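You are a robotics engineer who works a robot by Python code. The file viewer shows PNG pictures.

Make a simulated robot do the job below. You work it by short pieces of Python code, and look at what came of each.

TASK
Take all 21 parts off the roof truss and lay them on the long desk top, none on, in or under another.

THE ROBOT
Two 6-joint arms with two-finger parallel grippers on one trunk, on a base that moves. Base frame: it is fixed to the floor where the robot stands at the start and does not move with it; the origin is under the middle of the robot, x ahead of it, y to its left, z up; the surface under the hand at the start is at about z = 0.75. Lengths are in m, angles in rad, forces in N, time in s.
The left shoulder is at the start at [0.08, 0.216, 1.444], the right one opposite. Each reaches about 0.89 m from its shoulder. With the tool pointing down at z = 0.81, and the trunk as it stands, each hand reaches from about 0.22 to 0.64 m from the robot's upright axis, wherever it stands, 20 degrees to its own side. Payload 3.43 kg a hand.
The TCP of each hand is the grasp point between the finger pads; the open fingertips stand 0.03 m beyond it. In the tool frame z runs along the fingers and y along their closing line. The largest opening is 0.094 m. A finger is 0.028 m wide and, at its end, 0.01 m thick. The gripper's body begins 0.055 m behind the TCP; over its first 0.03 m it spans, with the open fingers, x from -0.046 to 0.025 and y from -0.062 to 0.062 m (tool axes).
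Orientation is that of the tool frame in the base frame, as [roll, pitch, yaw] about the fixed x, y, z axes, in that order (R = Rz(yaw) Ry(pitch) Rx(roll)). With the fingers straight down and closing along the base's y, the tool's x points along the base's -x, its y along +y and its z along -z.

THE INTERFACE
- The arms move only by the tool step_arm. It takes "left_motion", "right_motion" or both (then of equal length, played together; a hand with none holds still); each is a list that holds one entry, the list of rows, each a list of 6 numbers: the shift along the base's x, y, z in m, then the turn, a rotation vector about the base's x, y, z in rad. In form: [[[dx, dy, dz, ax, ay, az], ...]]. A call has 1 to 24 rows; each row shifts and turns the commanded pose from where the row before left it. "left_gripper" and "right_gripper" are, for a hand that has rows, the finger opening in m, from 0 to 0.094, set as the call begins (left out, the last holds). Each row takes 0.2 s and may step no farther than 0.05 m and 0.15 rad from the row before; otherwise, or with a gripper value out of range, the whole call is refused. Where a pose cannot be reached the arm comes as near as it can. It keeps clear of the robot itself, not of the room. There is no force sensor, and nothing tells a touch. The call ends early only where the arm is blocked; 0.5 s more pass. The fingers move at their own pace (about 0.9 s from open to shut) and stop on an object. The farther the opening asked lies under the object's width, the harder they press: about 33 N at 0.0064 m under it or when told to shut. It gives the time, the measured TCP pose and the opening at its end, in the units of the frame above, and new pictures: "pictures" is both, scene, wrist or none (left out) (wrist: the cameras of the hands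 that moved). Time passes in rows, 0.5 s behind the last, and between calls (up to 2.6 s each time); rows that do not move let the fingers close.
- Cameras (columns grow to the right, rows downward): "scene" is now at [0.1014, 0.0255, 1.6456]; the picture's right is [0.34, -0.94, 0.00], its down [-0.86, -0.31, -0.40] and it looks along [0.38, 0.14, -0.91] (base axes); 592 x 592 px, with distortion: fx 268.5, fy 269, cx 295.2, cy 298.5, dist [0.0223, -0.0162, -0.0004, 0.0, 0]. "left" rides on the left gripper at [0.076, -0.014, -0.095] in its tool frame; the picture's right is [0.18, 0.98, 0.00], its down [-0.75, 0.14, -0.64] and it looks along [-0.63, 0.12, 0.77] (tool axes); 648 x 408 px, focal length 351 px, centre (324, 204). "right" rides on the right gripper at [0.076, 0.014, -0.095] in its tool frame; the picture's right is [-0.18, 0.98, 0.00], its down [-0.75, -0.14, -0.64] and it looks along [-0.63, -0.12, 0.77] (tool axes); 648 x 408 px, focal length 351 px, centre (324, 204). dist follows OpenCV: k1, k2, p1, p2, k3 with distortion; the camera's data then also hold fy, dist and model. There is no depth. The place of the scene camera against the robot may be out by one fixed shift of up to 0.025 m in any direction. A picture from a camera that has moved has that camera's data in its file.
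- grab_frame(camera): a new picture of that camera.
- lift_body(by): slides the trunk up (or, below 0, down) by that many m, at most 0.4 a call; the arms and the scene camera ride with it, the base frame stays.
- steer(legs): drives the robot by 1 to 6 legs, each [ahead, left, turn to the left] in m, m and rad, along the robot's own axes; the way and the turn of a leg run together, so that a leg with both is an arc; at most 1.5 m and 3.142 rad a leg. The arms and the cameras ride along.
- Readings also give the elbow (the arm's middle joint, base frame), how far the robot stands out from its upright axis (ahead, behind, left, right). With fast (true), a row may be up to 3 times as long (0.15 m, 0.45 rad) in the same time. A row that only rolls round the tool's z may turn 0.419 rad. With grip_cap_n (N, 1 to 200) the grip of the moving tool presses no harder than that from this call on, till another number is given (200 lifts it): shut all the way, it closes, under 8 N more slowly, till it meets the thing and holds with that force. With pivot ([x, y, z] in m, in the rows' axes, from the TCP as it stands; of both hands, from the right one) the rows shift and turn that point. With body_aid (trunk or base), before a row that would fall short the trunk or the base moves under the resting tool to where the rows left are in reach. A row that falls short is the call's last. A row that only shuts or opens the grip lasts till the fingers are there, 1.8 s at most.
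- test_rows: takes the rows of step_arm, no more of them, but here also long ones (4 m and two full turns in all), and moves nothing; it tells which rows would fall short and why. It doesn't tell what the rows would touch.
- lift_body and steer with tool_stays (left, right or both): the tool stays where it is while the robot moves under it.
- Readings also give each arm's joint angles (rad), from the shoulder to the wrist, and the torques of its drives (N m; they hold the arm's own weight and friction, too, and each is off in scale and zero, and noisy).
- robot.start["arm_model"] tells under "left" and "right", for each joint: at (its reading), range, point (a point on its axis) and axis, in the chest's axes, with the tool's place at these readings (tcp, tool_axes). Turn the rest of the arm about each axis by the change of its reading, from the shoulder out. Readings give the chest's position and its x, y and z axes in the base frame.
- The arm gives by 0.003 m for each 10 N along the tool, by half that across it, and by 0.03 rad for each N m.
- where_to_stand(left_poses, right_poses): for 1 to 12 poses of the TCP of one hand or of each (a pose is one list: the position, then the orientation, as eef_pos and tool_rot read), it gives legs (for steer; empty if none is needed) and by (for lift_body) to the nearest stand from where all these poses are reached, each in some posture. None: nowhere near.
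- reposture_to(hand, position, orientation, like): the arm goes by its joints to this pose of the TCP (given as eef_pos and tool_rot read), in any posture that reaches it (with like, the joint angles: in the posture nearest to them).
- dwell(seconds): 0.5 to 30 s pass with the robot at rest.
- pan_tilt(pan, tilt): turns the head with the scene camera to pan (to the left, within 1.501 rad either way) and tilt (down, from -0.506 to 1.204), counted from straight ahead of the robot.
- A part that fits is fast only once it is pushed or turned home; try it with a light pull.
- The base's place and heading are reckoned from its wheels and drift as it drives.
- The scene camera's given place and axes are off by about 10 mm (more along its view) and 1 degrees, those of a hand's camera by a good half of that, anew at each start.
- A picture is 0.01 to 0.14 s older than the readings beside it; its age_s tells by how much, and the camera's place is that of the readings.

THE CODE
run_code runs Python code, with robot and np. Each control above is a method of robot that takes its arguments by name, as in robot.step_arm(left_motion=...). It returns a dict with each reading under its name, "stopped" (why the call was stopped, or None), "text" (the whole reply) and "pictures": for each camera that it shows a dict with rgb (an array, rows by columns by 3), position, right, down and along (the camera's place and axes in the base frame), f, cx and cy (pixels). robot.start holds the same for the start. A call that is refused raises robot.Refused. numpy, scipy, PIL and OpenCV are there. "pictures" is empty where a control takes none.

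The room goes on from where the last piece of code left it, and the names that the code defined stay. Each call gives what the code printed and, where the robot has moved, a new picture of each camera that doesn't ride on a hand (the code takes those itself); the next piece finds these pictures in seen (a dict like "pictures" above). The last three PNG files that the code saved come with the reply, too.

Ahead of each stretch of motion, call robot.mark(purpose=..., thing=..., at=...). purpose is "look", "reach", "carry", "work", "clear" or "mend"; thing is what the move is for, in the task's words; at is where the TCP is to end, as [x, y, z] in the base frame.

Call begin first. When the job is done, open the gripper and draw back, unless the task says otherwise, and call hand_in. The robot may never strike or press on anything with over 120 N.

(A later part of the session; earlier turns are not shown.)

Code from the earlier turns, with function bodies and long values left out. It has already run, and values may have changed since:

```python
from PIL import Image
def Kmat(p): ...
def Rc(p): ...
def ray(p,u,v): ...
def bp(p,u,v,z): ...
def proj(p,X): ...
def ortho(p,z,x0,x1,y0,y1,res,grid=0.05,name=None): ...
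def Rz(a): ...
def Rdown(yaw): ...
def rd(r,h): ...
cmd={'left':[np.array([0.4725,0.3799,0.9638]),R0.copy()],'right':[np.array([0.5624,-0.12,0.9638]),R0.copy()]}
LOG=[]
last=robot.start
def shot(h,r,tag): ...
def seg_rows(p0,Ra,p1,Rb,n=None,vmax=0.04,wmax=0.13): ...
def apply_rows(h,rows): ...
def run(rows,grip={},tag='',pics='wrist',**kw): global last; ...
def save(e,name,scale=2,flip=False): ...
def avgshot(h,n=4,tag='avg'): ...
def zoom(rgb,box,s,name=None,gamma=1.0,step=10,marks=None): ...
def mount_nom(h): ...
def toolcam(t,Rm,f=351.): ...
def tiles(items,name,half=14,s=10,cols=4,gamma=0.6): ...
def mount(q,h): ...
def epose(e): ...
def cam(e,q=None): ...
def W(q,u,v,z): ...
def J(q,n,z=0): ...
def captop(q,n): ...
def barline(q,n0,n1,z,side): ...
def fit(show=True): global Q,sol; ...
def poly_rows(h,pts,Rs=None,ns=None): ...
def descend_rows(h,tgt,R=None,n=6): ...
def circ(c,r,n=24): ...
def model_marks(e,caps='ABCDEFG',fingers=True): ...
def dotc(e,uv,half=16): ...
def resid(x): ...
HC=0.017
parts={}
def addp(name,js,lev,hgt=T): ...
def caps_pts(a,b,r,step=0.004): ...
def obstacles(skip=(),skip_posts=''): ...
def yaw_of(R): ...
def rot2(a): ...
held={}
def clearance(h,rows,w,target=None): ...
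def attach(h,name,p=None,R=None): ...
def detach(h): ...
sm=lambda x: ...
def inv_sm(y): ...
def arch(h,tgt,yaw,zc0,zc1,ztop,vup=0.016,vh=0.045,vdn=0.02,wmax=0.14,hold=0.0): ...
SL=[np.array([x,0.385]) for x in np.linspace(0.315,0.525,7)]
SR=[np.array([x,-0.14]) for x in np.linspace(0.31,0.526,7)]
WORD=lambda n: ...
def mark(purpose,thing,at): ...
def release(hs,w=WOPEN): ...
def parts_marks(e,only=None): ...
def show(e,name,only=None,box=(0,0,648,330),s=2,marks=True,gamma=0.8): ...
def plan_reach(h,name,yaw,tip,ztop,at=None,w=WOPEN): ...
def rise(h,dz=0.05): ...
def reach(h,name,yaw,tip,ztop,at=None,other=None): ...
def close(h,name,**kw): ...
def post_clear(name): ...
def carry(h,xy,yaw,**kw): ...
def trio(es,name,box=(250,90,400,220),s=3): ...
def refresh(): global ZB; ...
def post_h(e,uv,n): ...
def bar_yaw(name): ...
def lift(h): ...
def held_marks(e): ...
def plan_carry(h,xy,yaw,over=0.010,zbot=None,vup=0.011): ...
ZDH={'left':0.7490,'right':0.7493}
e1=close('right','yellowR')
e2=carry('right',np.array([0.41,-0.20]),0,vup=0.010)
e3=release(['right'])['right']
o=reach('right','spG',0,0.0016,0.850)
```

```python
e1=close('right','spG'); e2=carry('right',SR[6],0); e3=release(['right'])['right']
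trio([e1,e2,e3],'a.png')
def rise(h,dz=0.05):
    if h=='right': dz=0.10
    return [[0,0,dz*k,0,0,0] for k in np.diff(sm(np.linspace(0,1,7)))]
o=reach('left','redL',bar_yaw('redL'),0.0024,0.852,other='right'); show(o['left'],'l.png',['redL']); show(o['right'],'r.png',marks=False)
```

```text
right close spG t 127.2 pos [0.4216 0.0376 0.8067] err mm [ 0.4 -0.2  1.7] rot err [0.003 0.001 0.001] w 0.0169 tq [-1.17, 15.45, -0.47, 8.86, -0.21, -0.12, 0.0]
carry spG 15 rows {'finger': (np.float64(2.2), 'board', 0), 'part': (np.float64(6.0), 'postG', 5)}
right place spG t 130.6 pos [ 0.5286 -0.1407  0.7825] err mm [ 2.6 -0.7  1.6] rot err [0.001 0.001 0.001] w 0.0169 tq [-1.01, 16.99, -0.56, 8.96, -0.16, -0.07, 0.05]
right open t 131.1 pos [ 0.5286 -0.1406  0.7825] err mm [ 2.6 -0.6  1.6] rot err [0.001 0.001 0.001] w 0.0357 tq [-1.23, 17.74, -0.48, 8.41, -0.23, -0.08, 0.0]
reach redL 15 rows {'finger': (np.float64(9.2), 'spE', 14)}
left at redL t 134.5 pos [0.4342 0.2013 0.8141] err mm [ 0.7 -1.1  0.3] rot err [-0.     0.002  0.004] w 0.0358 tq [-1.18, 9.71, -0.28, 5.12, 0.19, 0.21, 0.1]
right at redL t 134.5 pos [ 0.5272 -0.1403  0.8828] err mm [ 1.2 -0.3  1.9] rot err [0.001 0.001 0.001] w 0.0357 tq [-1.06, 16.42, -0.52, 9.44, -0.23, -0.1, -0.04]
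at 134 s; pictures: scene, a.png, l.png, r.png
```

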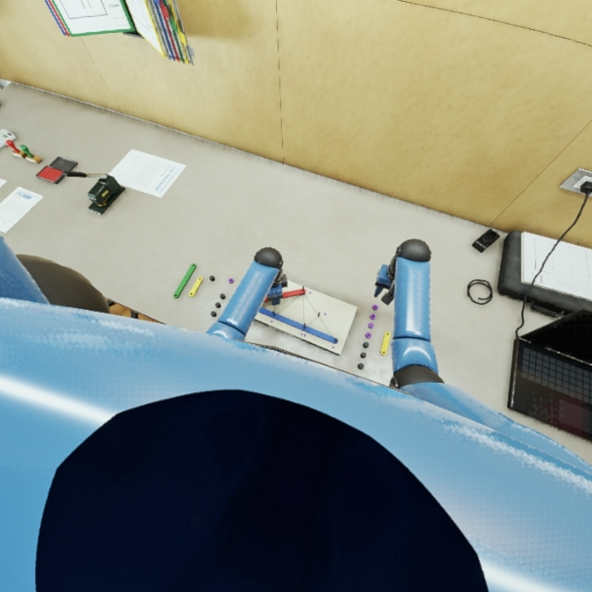

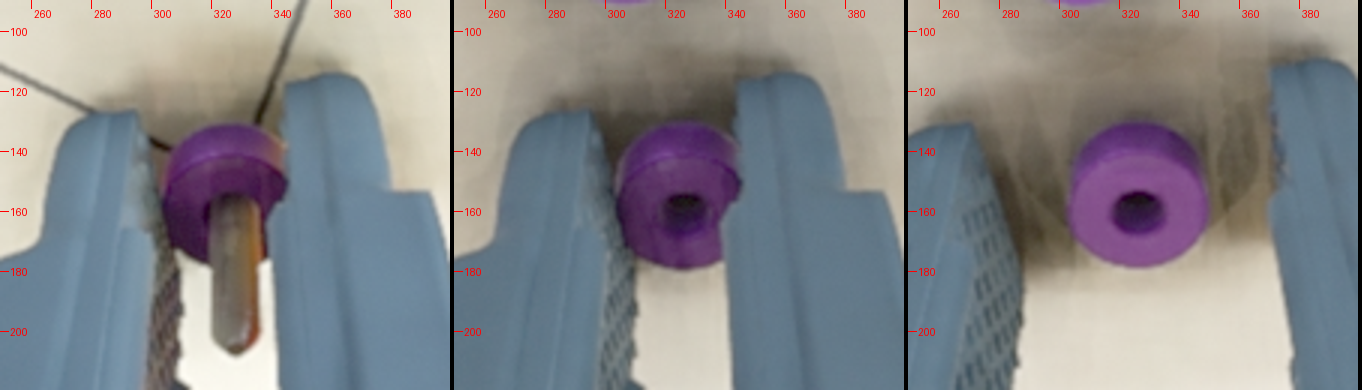

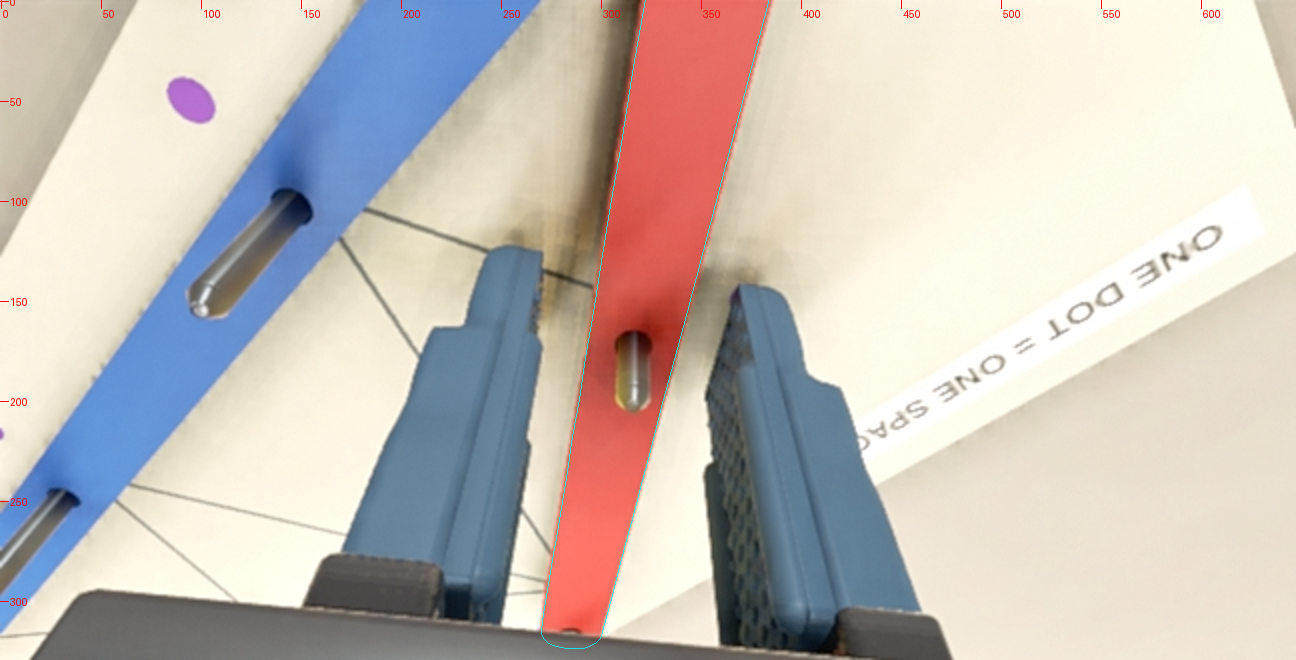

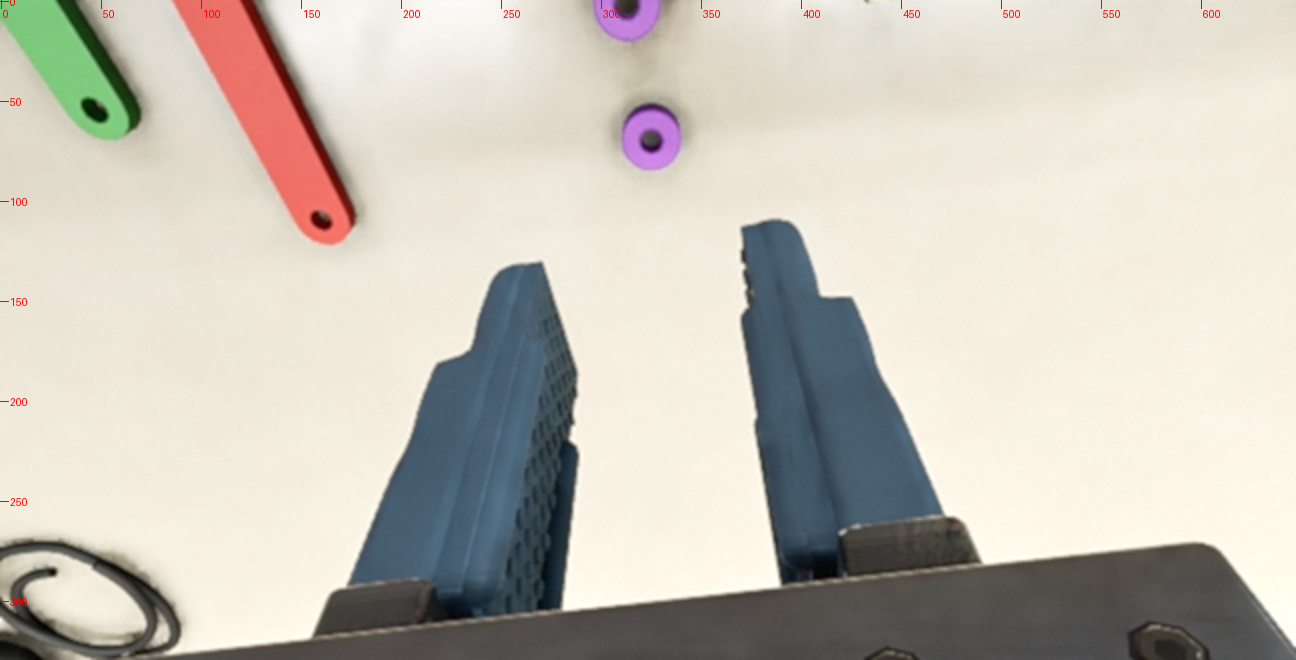

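```python
r,a=avgshot('scene',4); sc=dict(r['pictures']['scene']); sc['rgb']=a
zoom(a,(160,240,280,340),10,'a.png',1.0,10)
es=[e for e in LOG if e['h']=='left'][-5:]
print([(e['tag'],e['t']) for e in es])
ims=[Image.fromarray(e['p']['rgb']) for e in es[-4:]]
Tt=Image.new('RGB',(1296,816))
for i,im in enumerate(ims): Tt.paste(im,((i%2)*648,(i//2)*408))
Tt.save('b.png')
```

```text
[('close spB', 94.3), ('place spB', 97.6), ('open', 98.4), ('at redR', 101.4), ('at redL', 134.5)]
at 134 s; pictures: a.png, b.png
```

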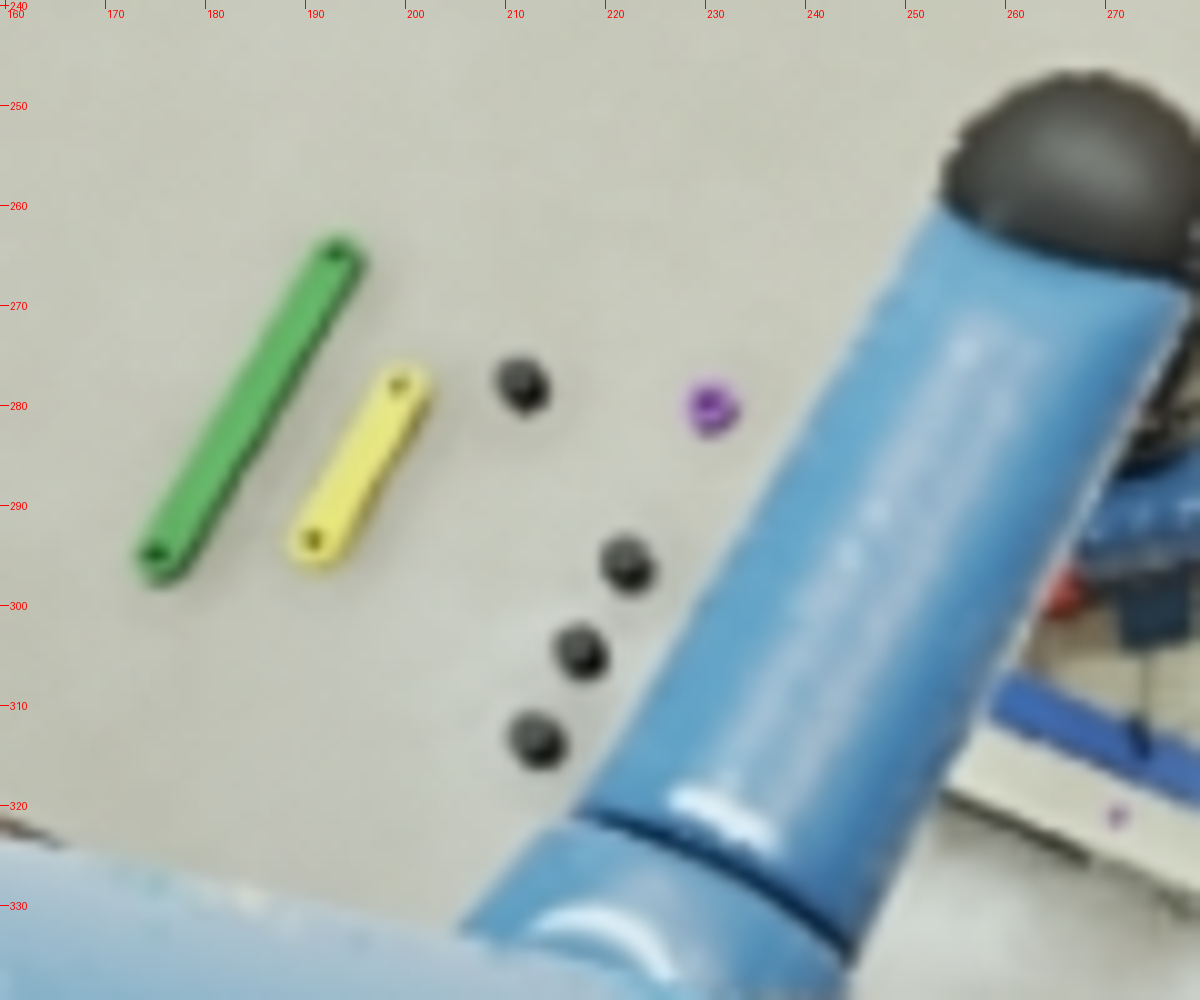

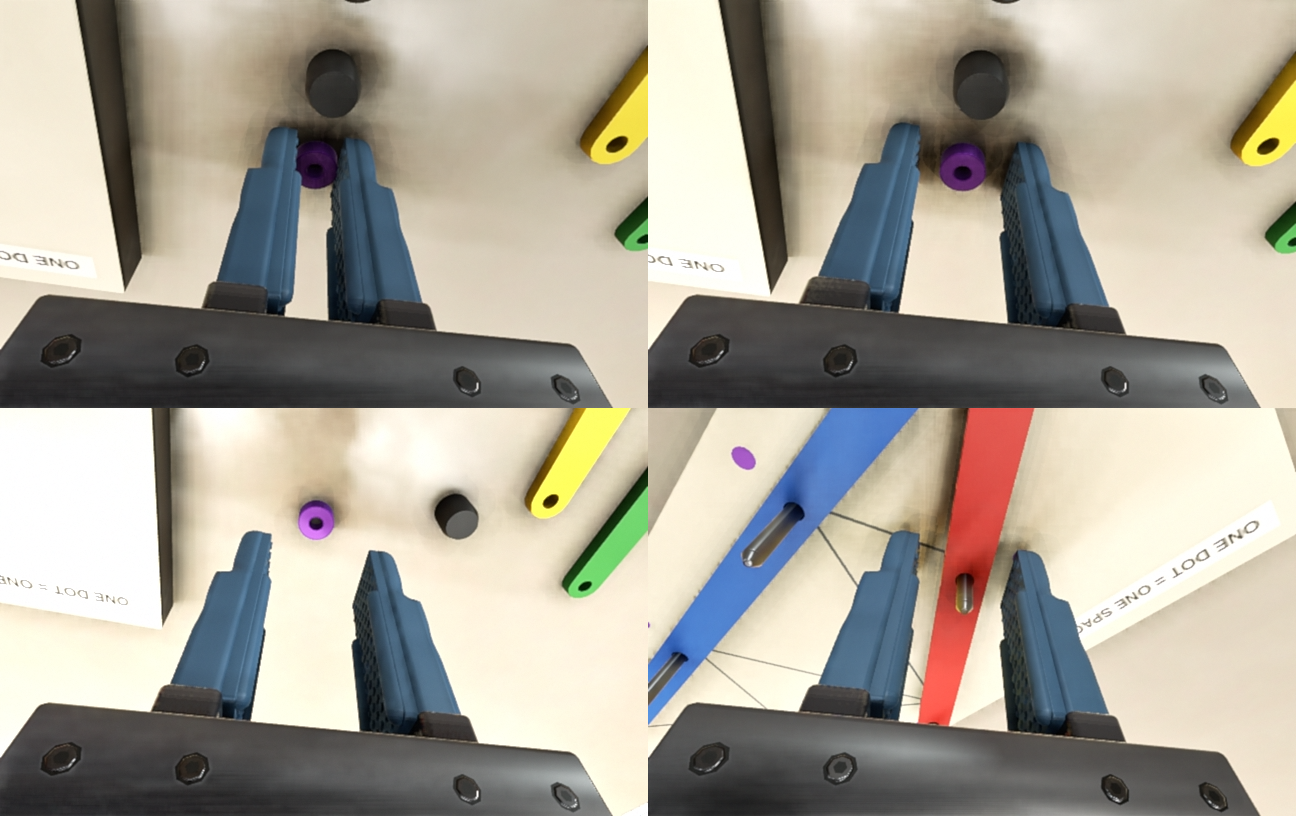

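```python
e=es[-2]; c=bp(cam(e),461,115.5,0.749+HC)[:2]; print('capF now at',c, 'spB',bp(cam(e),316,114,0.757))
parts['capF'].update(a=c.copy(),b=c.copy())
print(robot.test_rows(left_motion=[[list(map(float,np.r_[np.array([0.39,0.595,0.781])-cmd['left'][0],0,0,-yaw_of(cmd['left'][1])]))]])['text'])
e1=close('left','redL'); e2=lift('left')
zoom(e1['p']['rgb'],(0,0,648,330),2,'a.png',0.8,50,held_marks(e1)); zoom(e2['p']['rgb'],(0,0,648,330),2,'l.png',0.8,50,held_marks(e2))
```

```text
capF now at [0.43904736 0.45315574] spB [0.45460562 0.38544522 0.757     ]
every row is in reach
left close redL t 135.2 pos [0.4353 0.2016 0.813 ] err mm [ 1.8 -0.8 -0.8] rot err [0.001 0.    0.004] w 0.0174 tq [-0.82, 9.72, -0.11, 4.64, 0.11, 0.12, 0.04]
left lift redL t 137.5 pos [0.4337 0.2019 0.8643] err mm [ 0.2 -0.5  0. ] rot err [0.001 0.    0.004] w 0.0173 tq [-0.64, 9.42, -0.41, 5.25, 0.12, 0.08, -0.01]
at 137 s; pictures: scene, a.png, l.png
```

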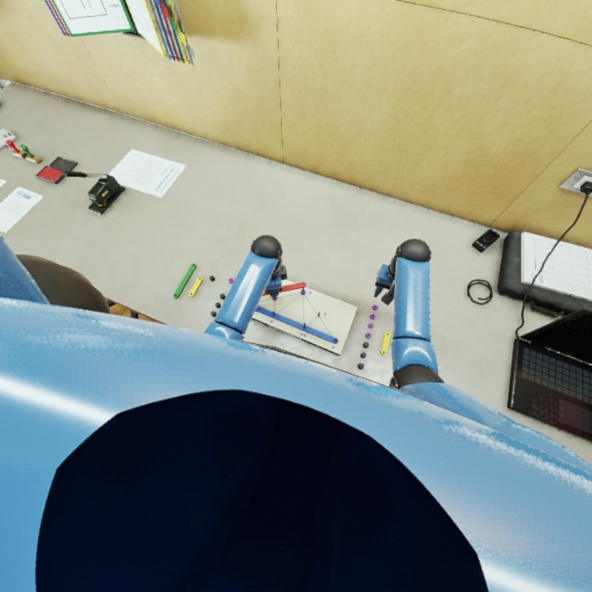

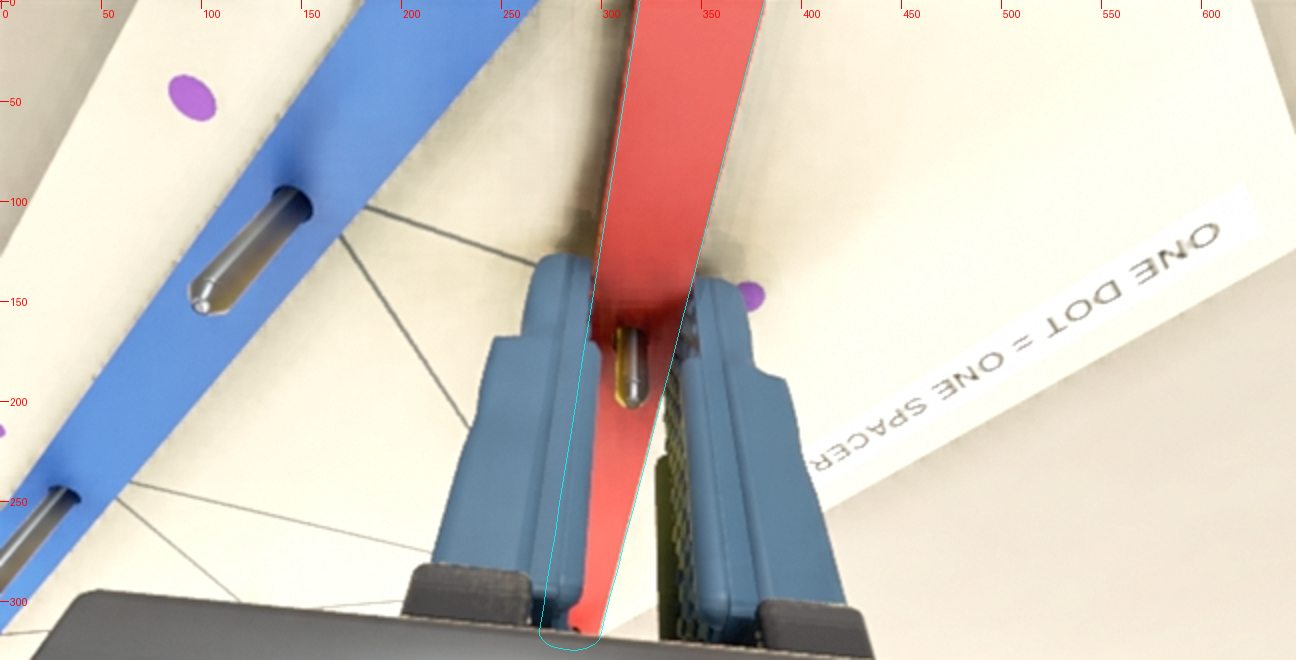

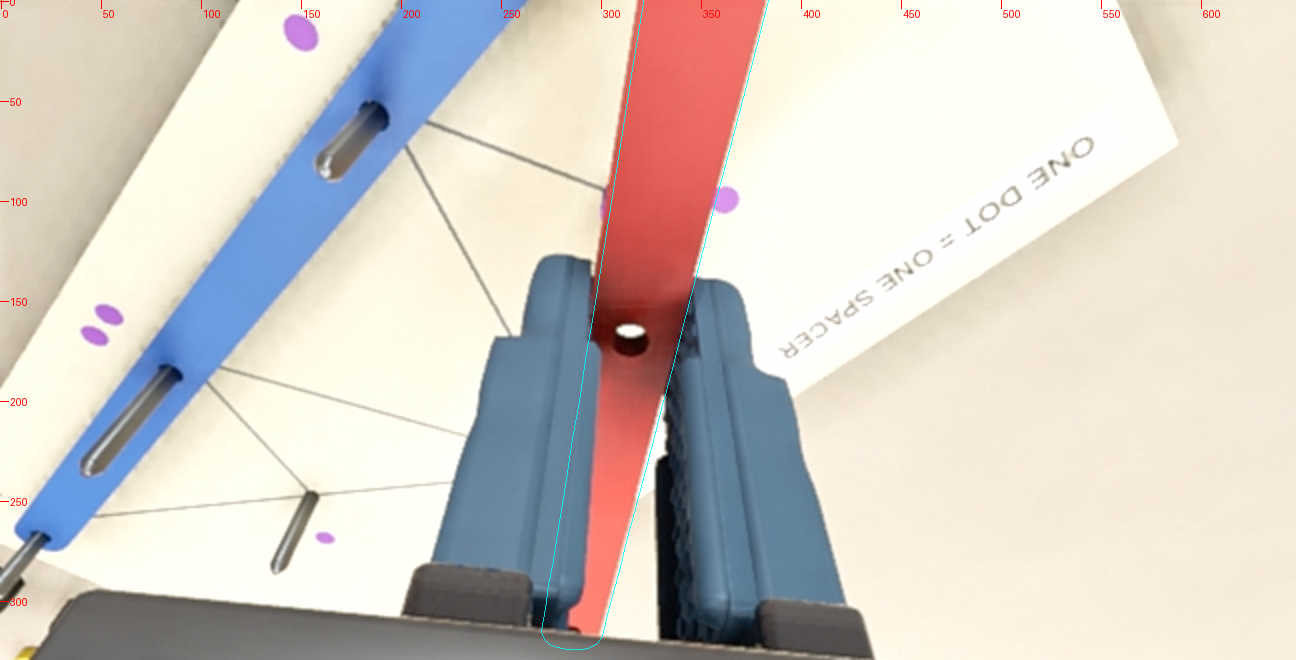

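```python
held['left']['dz']-=0.0005
e2=carry('left',np.array([0.39,0.595]),0,over=0.008); e3=release(['left'])['left']
trio([e2,e3],'a.png',box=(100,0,420,320),s=2)
o=reach('left','spE',0,0.0026,0.850); show(o['left'],'l.png',['spE','spF'])
```

```text
carry redL 16 rows {'finger': (np.float64(22.3), 'greenL', 15), 'part': (np.float64(8.1), 'postF', 0)}
left place redL t 141.1 pos [0.3901 0.5943 0.782 ] err mm [ 0.1 -0.7  0.1] rot err [-0.001  0.004 -0.001] w 0.0173 tq [-0.87, 16.87, -0.14, 4.13, 0.26, 0.04, 0.01]
left open t 141.6 pos [0.3903 0.5943 0.7815] err mm [ 0.3 -0.7 -0.4] rot err [-0.001  0.006 -0.001] w 0.0364 tq [-1.07, 17.48, -0.33, 4.21, 0.13, 0.14, 0.04]
reach spE 18 rows {'finger': (np.float64(2.6), 'board', 17)}
left at spE t 145.7 pos [0.4354 0.2014 0.8064] err mm [ 2.1 -1.3  0.4] rot err [-0.001  0.004 -0.001] w 0.0364 tq [-1.13, 9.72, -0.31, 4.55, 0.16, 0.23, 0.03]
at 146 s; pictures: scene, a.png, l.png
```

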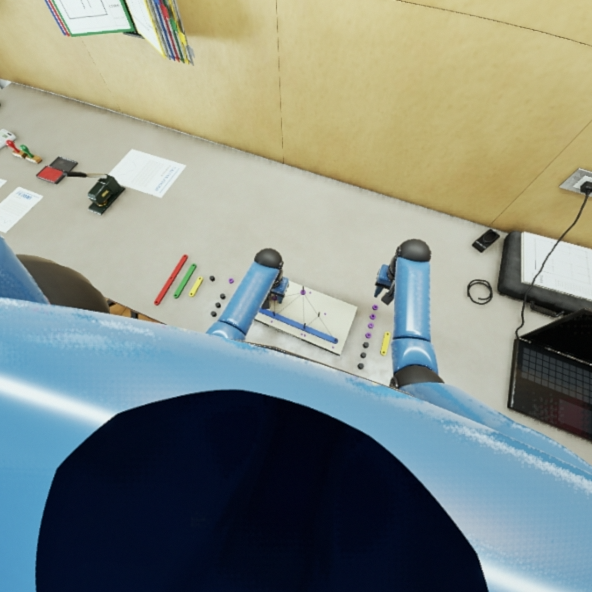

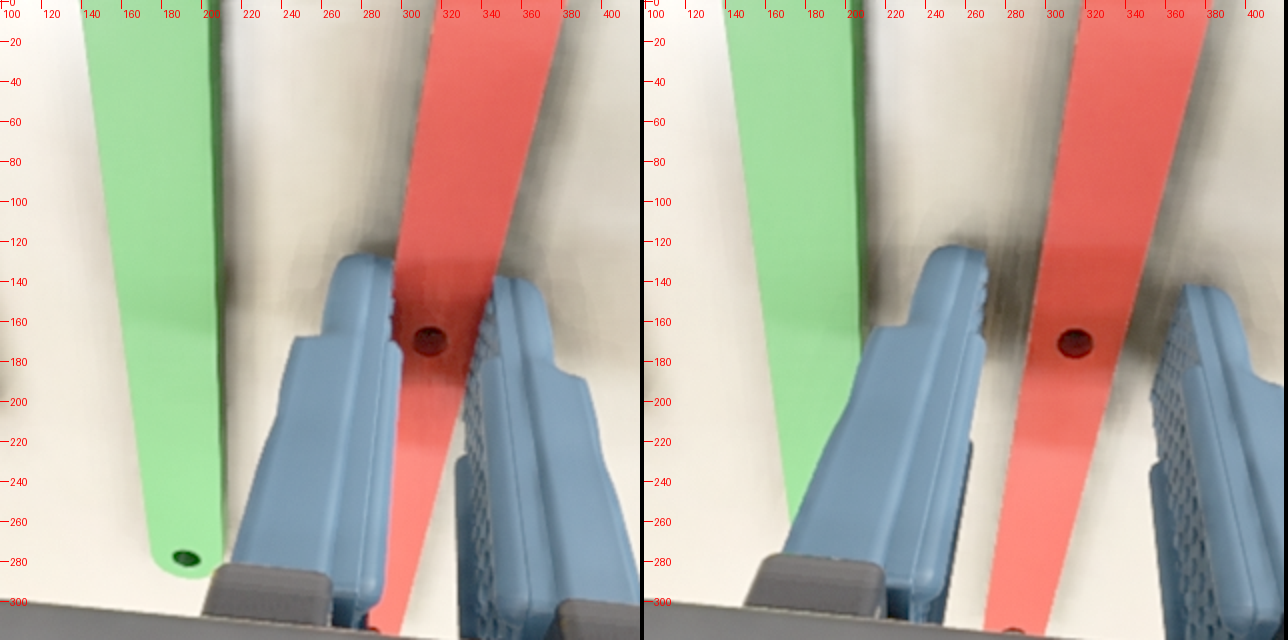

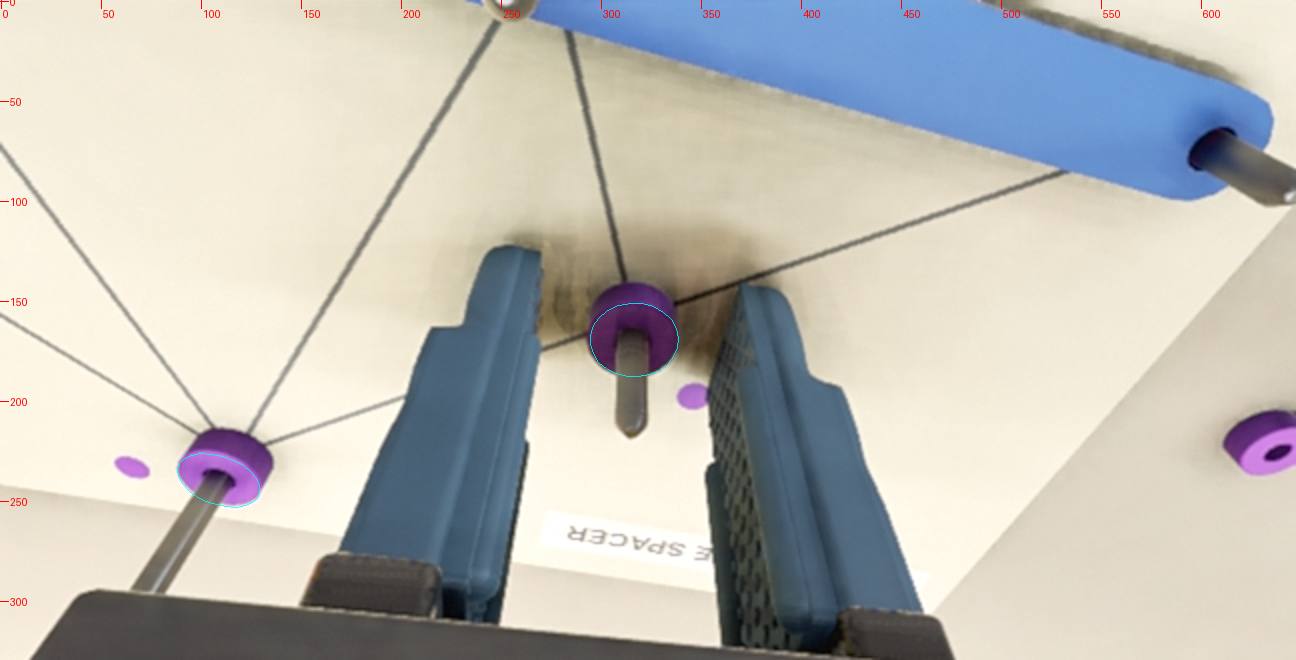

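```python
e1=close('left','spE'); e2=carry('left',SL[5],0); e3=release(['left'])['left']
trio([e1,e2,e3],'a.png')
o=reach('left','spF',0,0.0026,0.866); show(o['left'],'l.png',['spF'])
```

```text
left close spE t 146.4 pos [0.435  0.2024 0.8059] err mm [ 1.7 -0.3 -0.1] rot err [-0.001  0.006 -0.001] w 0.017 tq [-0.9, 9.52, -0.3, 5.02, 0.14, 0.15, 0.05]
carry spE 14 rows {'finger': (np.float64(3.3), 'board', 0), 'part': (np.float64(7.3), 'postE', 5)}
left place spE t 149.6 pos [0.4904 0.3845 0.7812] err mm [ 0.4 -0.5 -0.4] rot err [-0.001  0.006 -0.001] w 0.017 tq [-1.09, 14.3, 0.01, 4.05, 0.15, 0.17, 0.11]
left open t 150.4 pos [0.4905 0.3845 0.7807] err mm [ 0.5 -0.5 -0.9] rot err [-0.001  0.006 -0.001] w 0.0358 tq [-1.12, 15.05, -0.27, 4.55, 0.12, 0.14, 0.03]
reach spF 16 rows {'finger': (np.float64(2.6), 'board', 15)}
left at spF t 154.0 pos [0.4883 0.1155 0.8065] err mm [ 0.7 -0.4  0.5] rot err [-0.001  0.006 -0.001] w 0.0358 tq [-1.06, 12.41, -0.39, 5.25, 0.19, 0.1, -0.02]
at 154 s; pictures: scene, a.png, l.png
```

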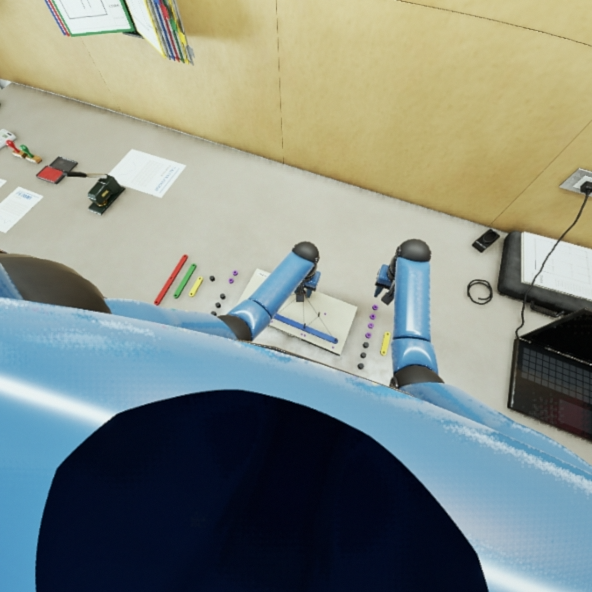

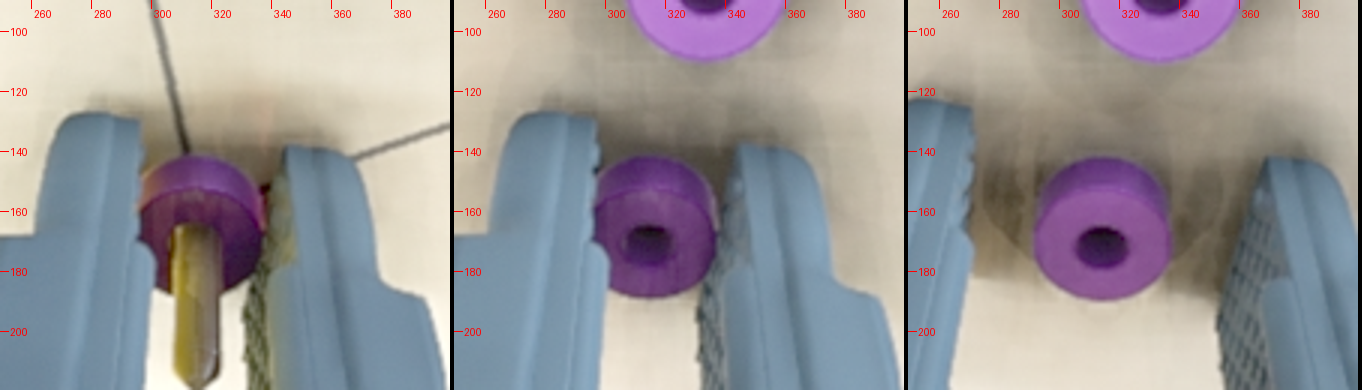

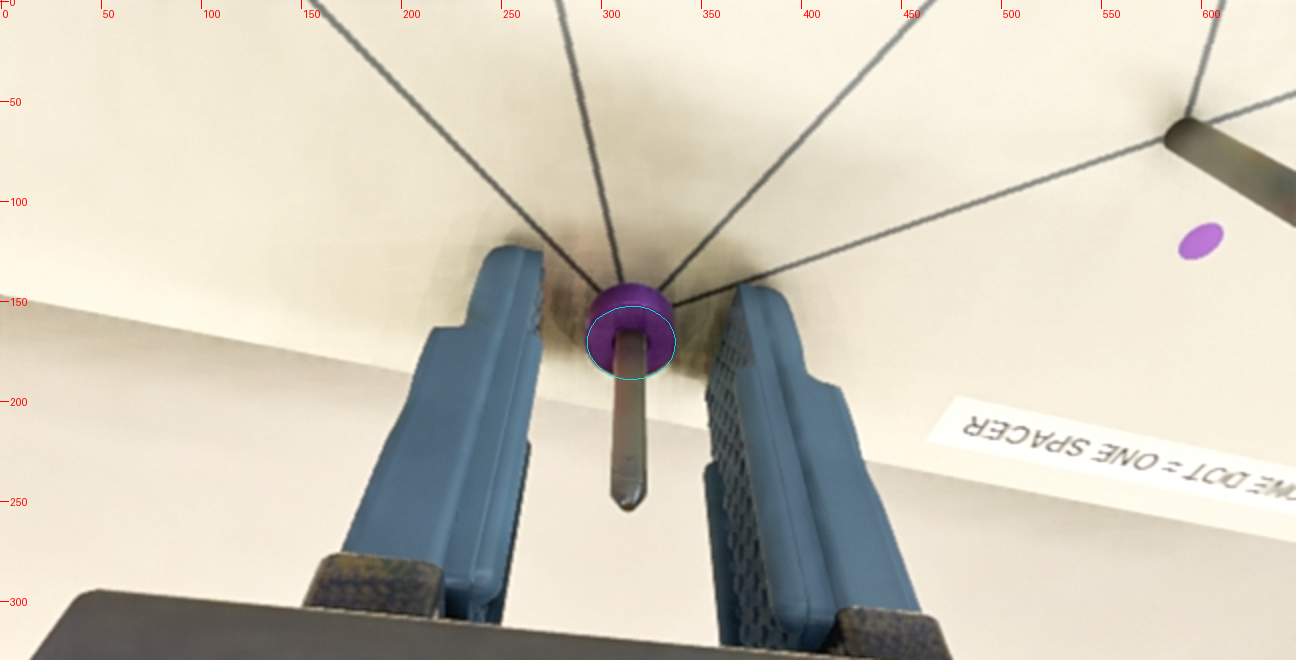

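```python
e1=close('left','spF'); e2=carry('left',SL[6],0); e3=release(['left'])['left']
trio([e1,e2,e3],'a.png')
yb=bar_yaw('blue'); rows,tgt=plan_reach('left','blue',yb,0.0022,0.866)
t1=robot.test_rows(left_motion=[[[float(x) for x in r_] for r_ in rows]+[[0,0,0.062,0,0,0],[float(0.565-tgt[0]),float(0.15-tgt[1]),0,0,0,0],[0,0,-0.087,0,0,0]]])['text']; print(yb,t1)
if 'every row' in t1:
    o=reach('left','blue',yb,0.0022,0.866); show(o['left'],'l.png',['blue'])
```

```text
left close spF t 154.8 pos [0.4884 0.1156 0.8062] err mm [ 0.8 -0.3  0.2] rot err [-0.001  0.006 -0.001] w 0.0167 tq [-1.02, 12.94, -0.5, 4.84, 0.18, 0.16, -0.01]
carry spF 19 rows {'finger': (np.float64(3.1), 'board', 0), 'part': (np.float64(7.2), 'postF', 7)}
left place spF t 158.9 pos [0.5261 0.3833 0.7813] err mm [ 1.1 -1.7 -0.3] rot err [-0.001  0.006 -0.001] w 0.0167 tq [-1.21, 16.08, -0.11, 4.29, 0.21, 0.27, 0.0]
left open t 159.9 pos [0.5258 0.383  0.7809] err mm [ 0.8 -2.  -0.7] rot err [ 0.002  0.006 -0.001] w 0.036 tq [-0.59, 16.77, -0.31, 4.48, 0.14, 0.11, -0.01]
reach blue 21 rows {'finger': (np.float64(2.2), 'board', 20)}
-1.642037091727472 every row is in reach
reach blue 21 rows {'finger': (np.float64(2.2), 'board', 20)}
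left at blue t 164.5 pos [0.3685 0.1222 0.8053] err mm [ 0.9 -2.3 -0.3] rot err [ 0.     0.005 -0.002] w 0.036 tq [-0.92, 6.18, -0.19, 4.9, 0.2, 0.26, 0.08]
at 164 s; pictures: scene, a.png, l.png
```

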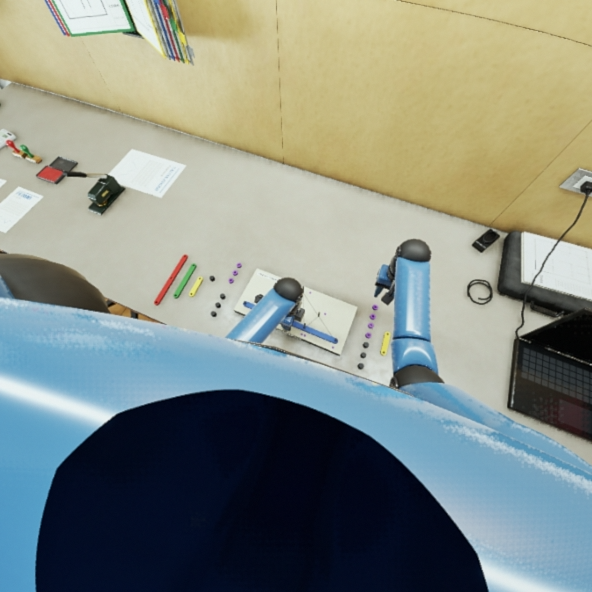

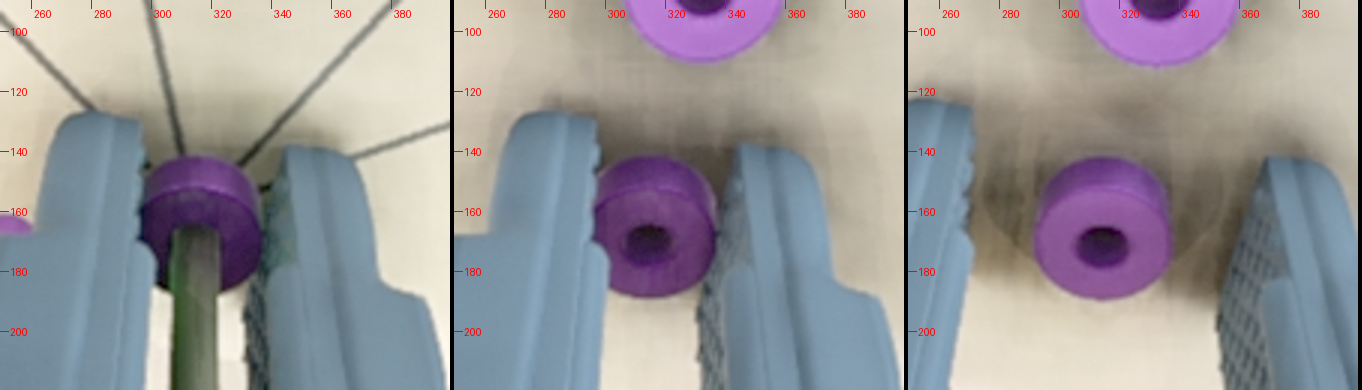

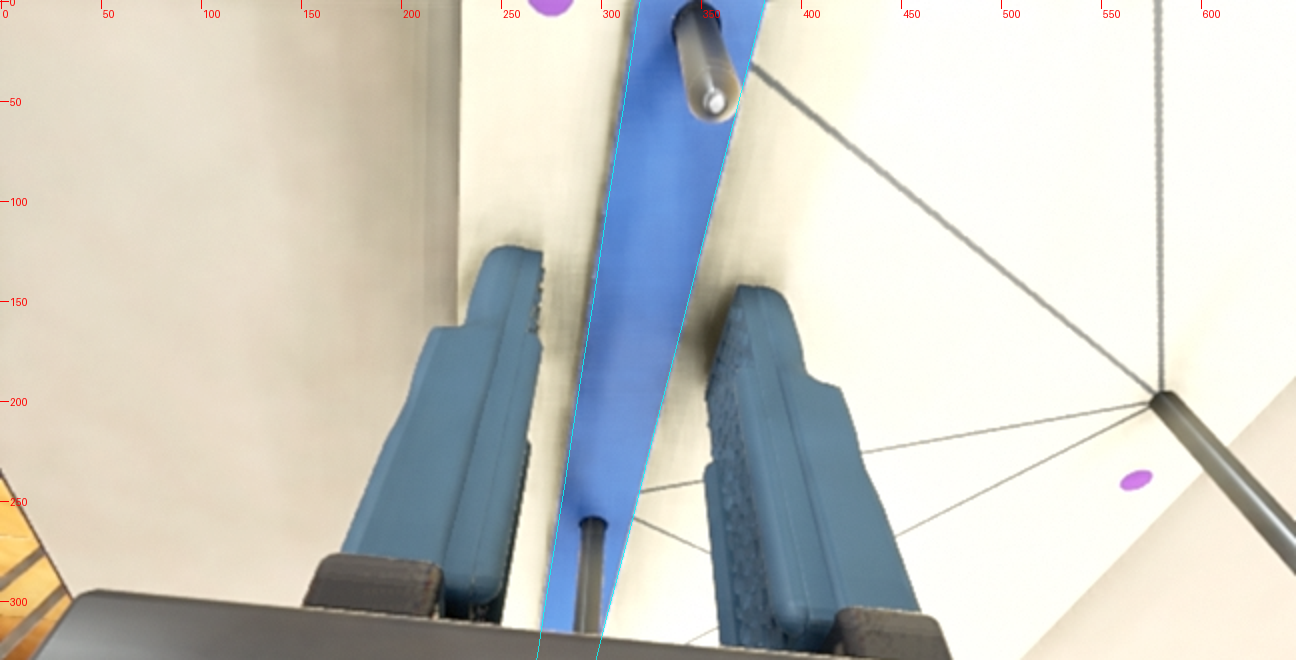

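```python
e1=close('left','blue'); e2=lift('left')
zoom(e1['p']['rgb'],(0,0,648,330),2,'a.png',0.8,50,held_marks(e1)); zoom(e2['p']['rgb'],(0,0,648,330),2,'l.png',0.8,50,held_marks(e2))
r,a=avgshot('scene',3); zoom(a,(220,250,380,370),7,'b.png',1.0,20)
```

```text
left close blue t 165.2 pos [0.369  0.1241 0.805 ] err mm [ 1.4 -0.4 -0.6] rot err [ 0.     0.005 -0.002] w 0.0171 tq [-0.9, 6.67, -0.15, 5.21, 0.12, 0.13, 0.07]
left lift blue t 167.7 pos [0.3679 0.1242 0.864 ] err mm [ 0.3 -0.3 -0.1] rot err [ 0.     0.005 -0.002] w 0.0169 tq [-1.26, 6.84, -0.15, 5.42, 0.1, 0.02, -0.01]
at 168 s; pictures: scene, a.png, l.png, b.png
```

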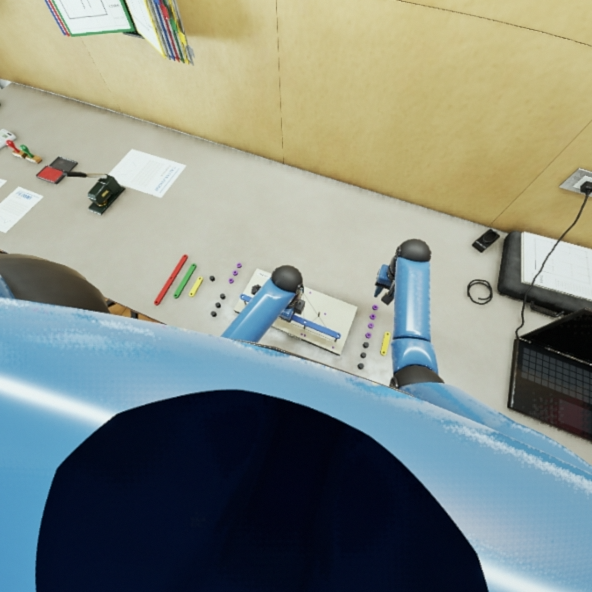

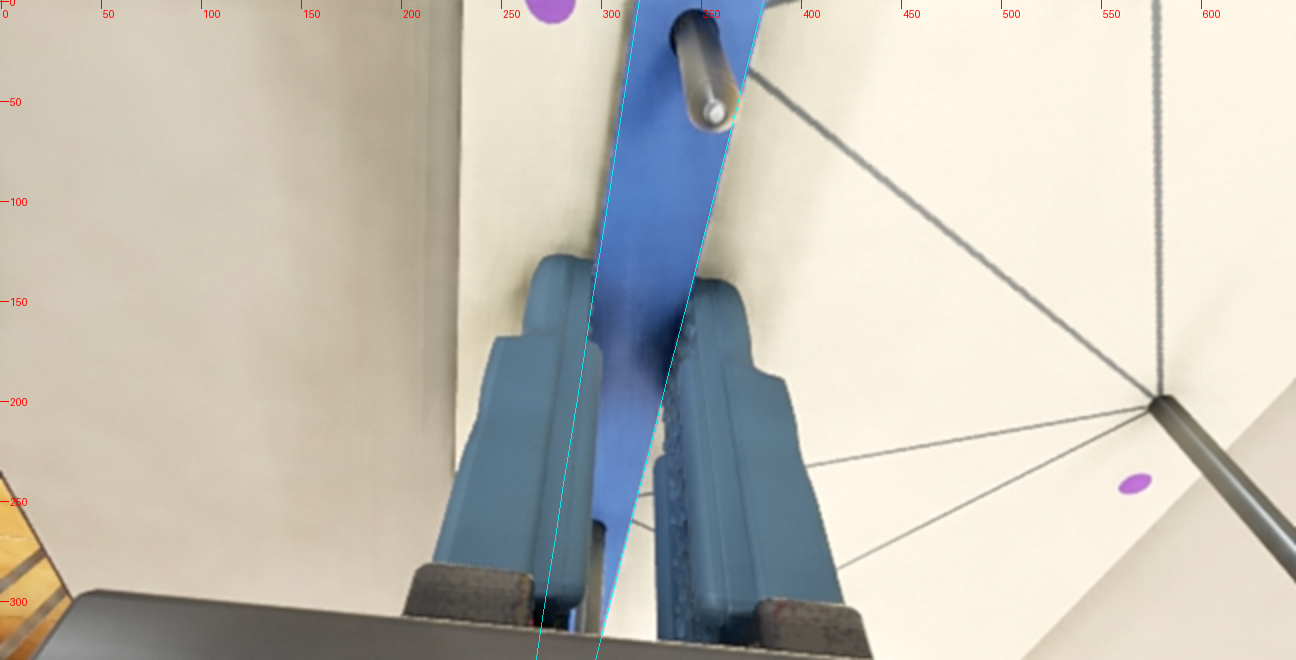

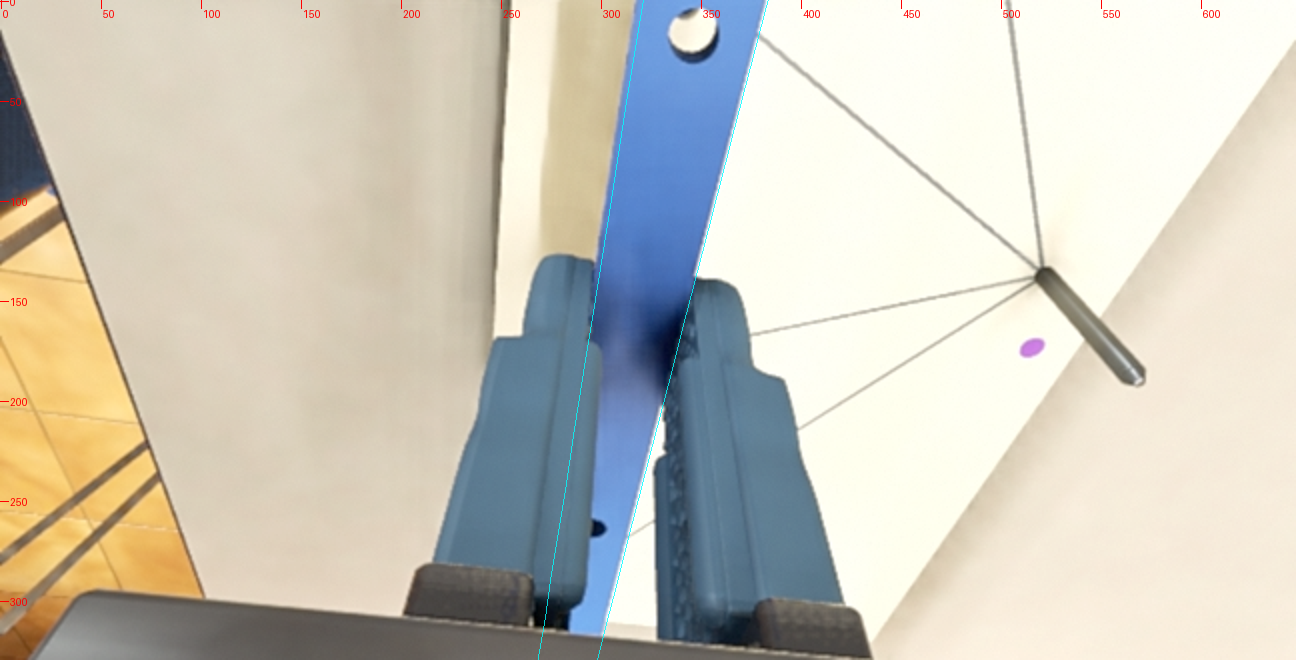

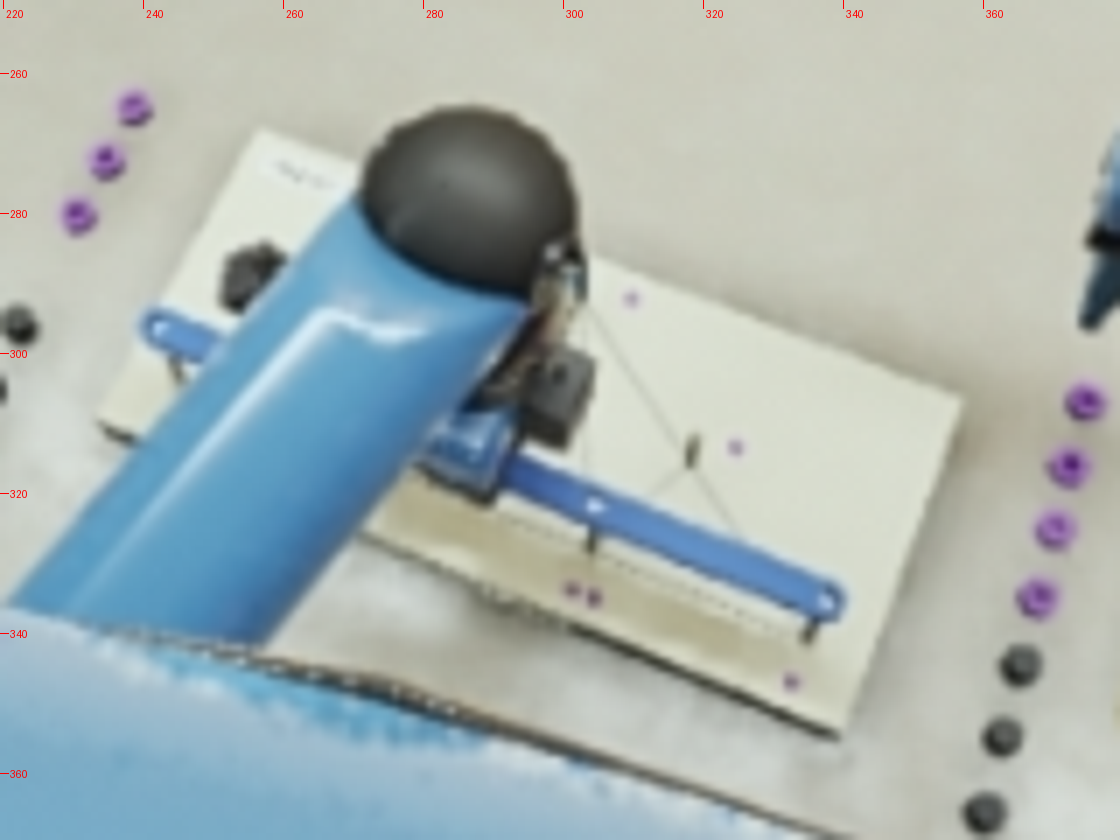

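```python
hp=held['left']; tgt=np.r_[0.565,0.15,ZDH['left']-hp['dz']+0.0003]; ztop=cmd['left'][0][2]+0.010
rows=arch('left',tgt,yb,0,ztop-0.015,ztop,vup=0.011,vh=0.04,vdn=0.02)
cl=clearance('left',rows,0.017); print(len(rows),cl); assert cl['part'][0]>7 and cl['finger'][0]>7
t1=robot.test_rows(left_motion=[[[float(x) for x in r_] for r_ in rows]])['text']; print(t1); assert 'every row' in t1
mark('carry','blue bar, off the truss to the desk top',tgt)
e2=run({'left':rows},tag='place blue')['left']
assert last['left_grip_width']>0.014
e3=release(['left'])['left']
trio([e2,e3],'a.png',box=(100,0,450,320),s=2)
end=np.array([0.50,0.27,0.92]); rows=arch('left',end,yb,0.86,0.92,0.92,vup=0.03)
print(clearance('left',rows,0.036)); t1=robot.test_rows(left_motion=[[[float(x) for x in r_] for r_ in rows]])['text']; print(t1)
```

```text
13 {'finger': (np.float64(14.1), 'postF', 12), 'part': (np.float64(8.8), 'postC', 0)}
every row is in reach
left place blue t 170.7 pos [0.5653 0.1483 0.781 ] err mm [ 0.3 -1.7 -0.5] rot err [-0.001 -0.002 -0.002] w 0.0169 tq [-0.27, 17.45, -0.41, 4.45, 0.03, 0.09, 0.01]
left open t 171.4 pos [0.5656 0.1484 0.7805] err mm [ 0.6 -1.6 -1. ] rot err [ 0.001 -0.    -0.002] w 0.0358 tq [-0.77, 16.89, -0.4, 4.27, 0.13, 0.21, -0.02]
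{'finger': (np.float64(9.3), 'blue', 0)}
every row is in reach
at 171 s; pictures: scene, a.png
```

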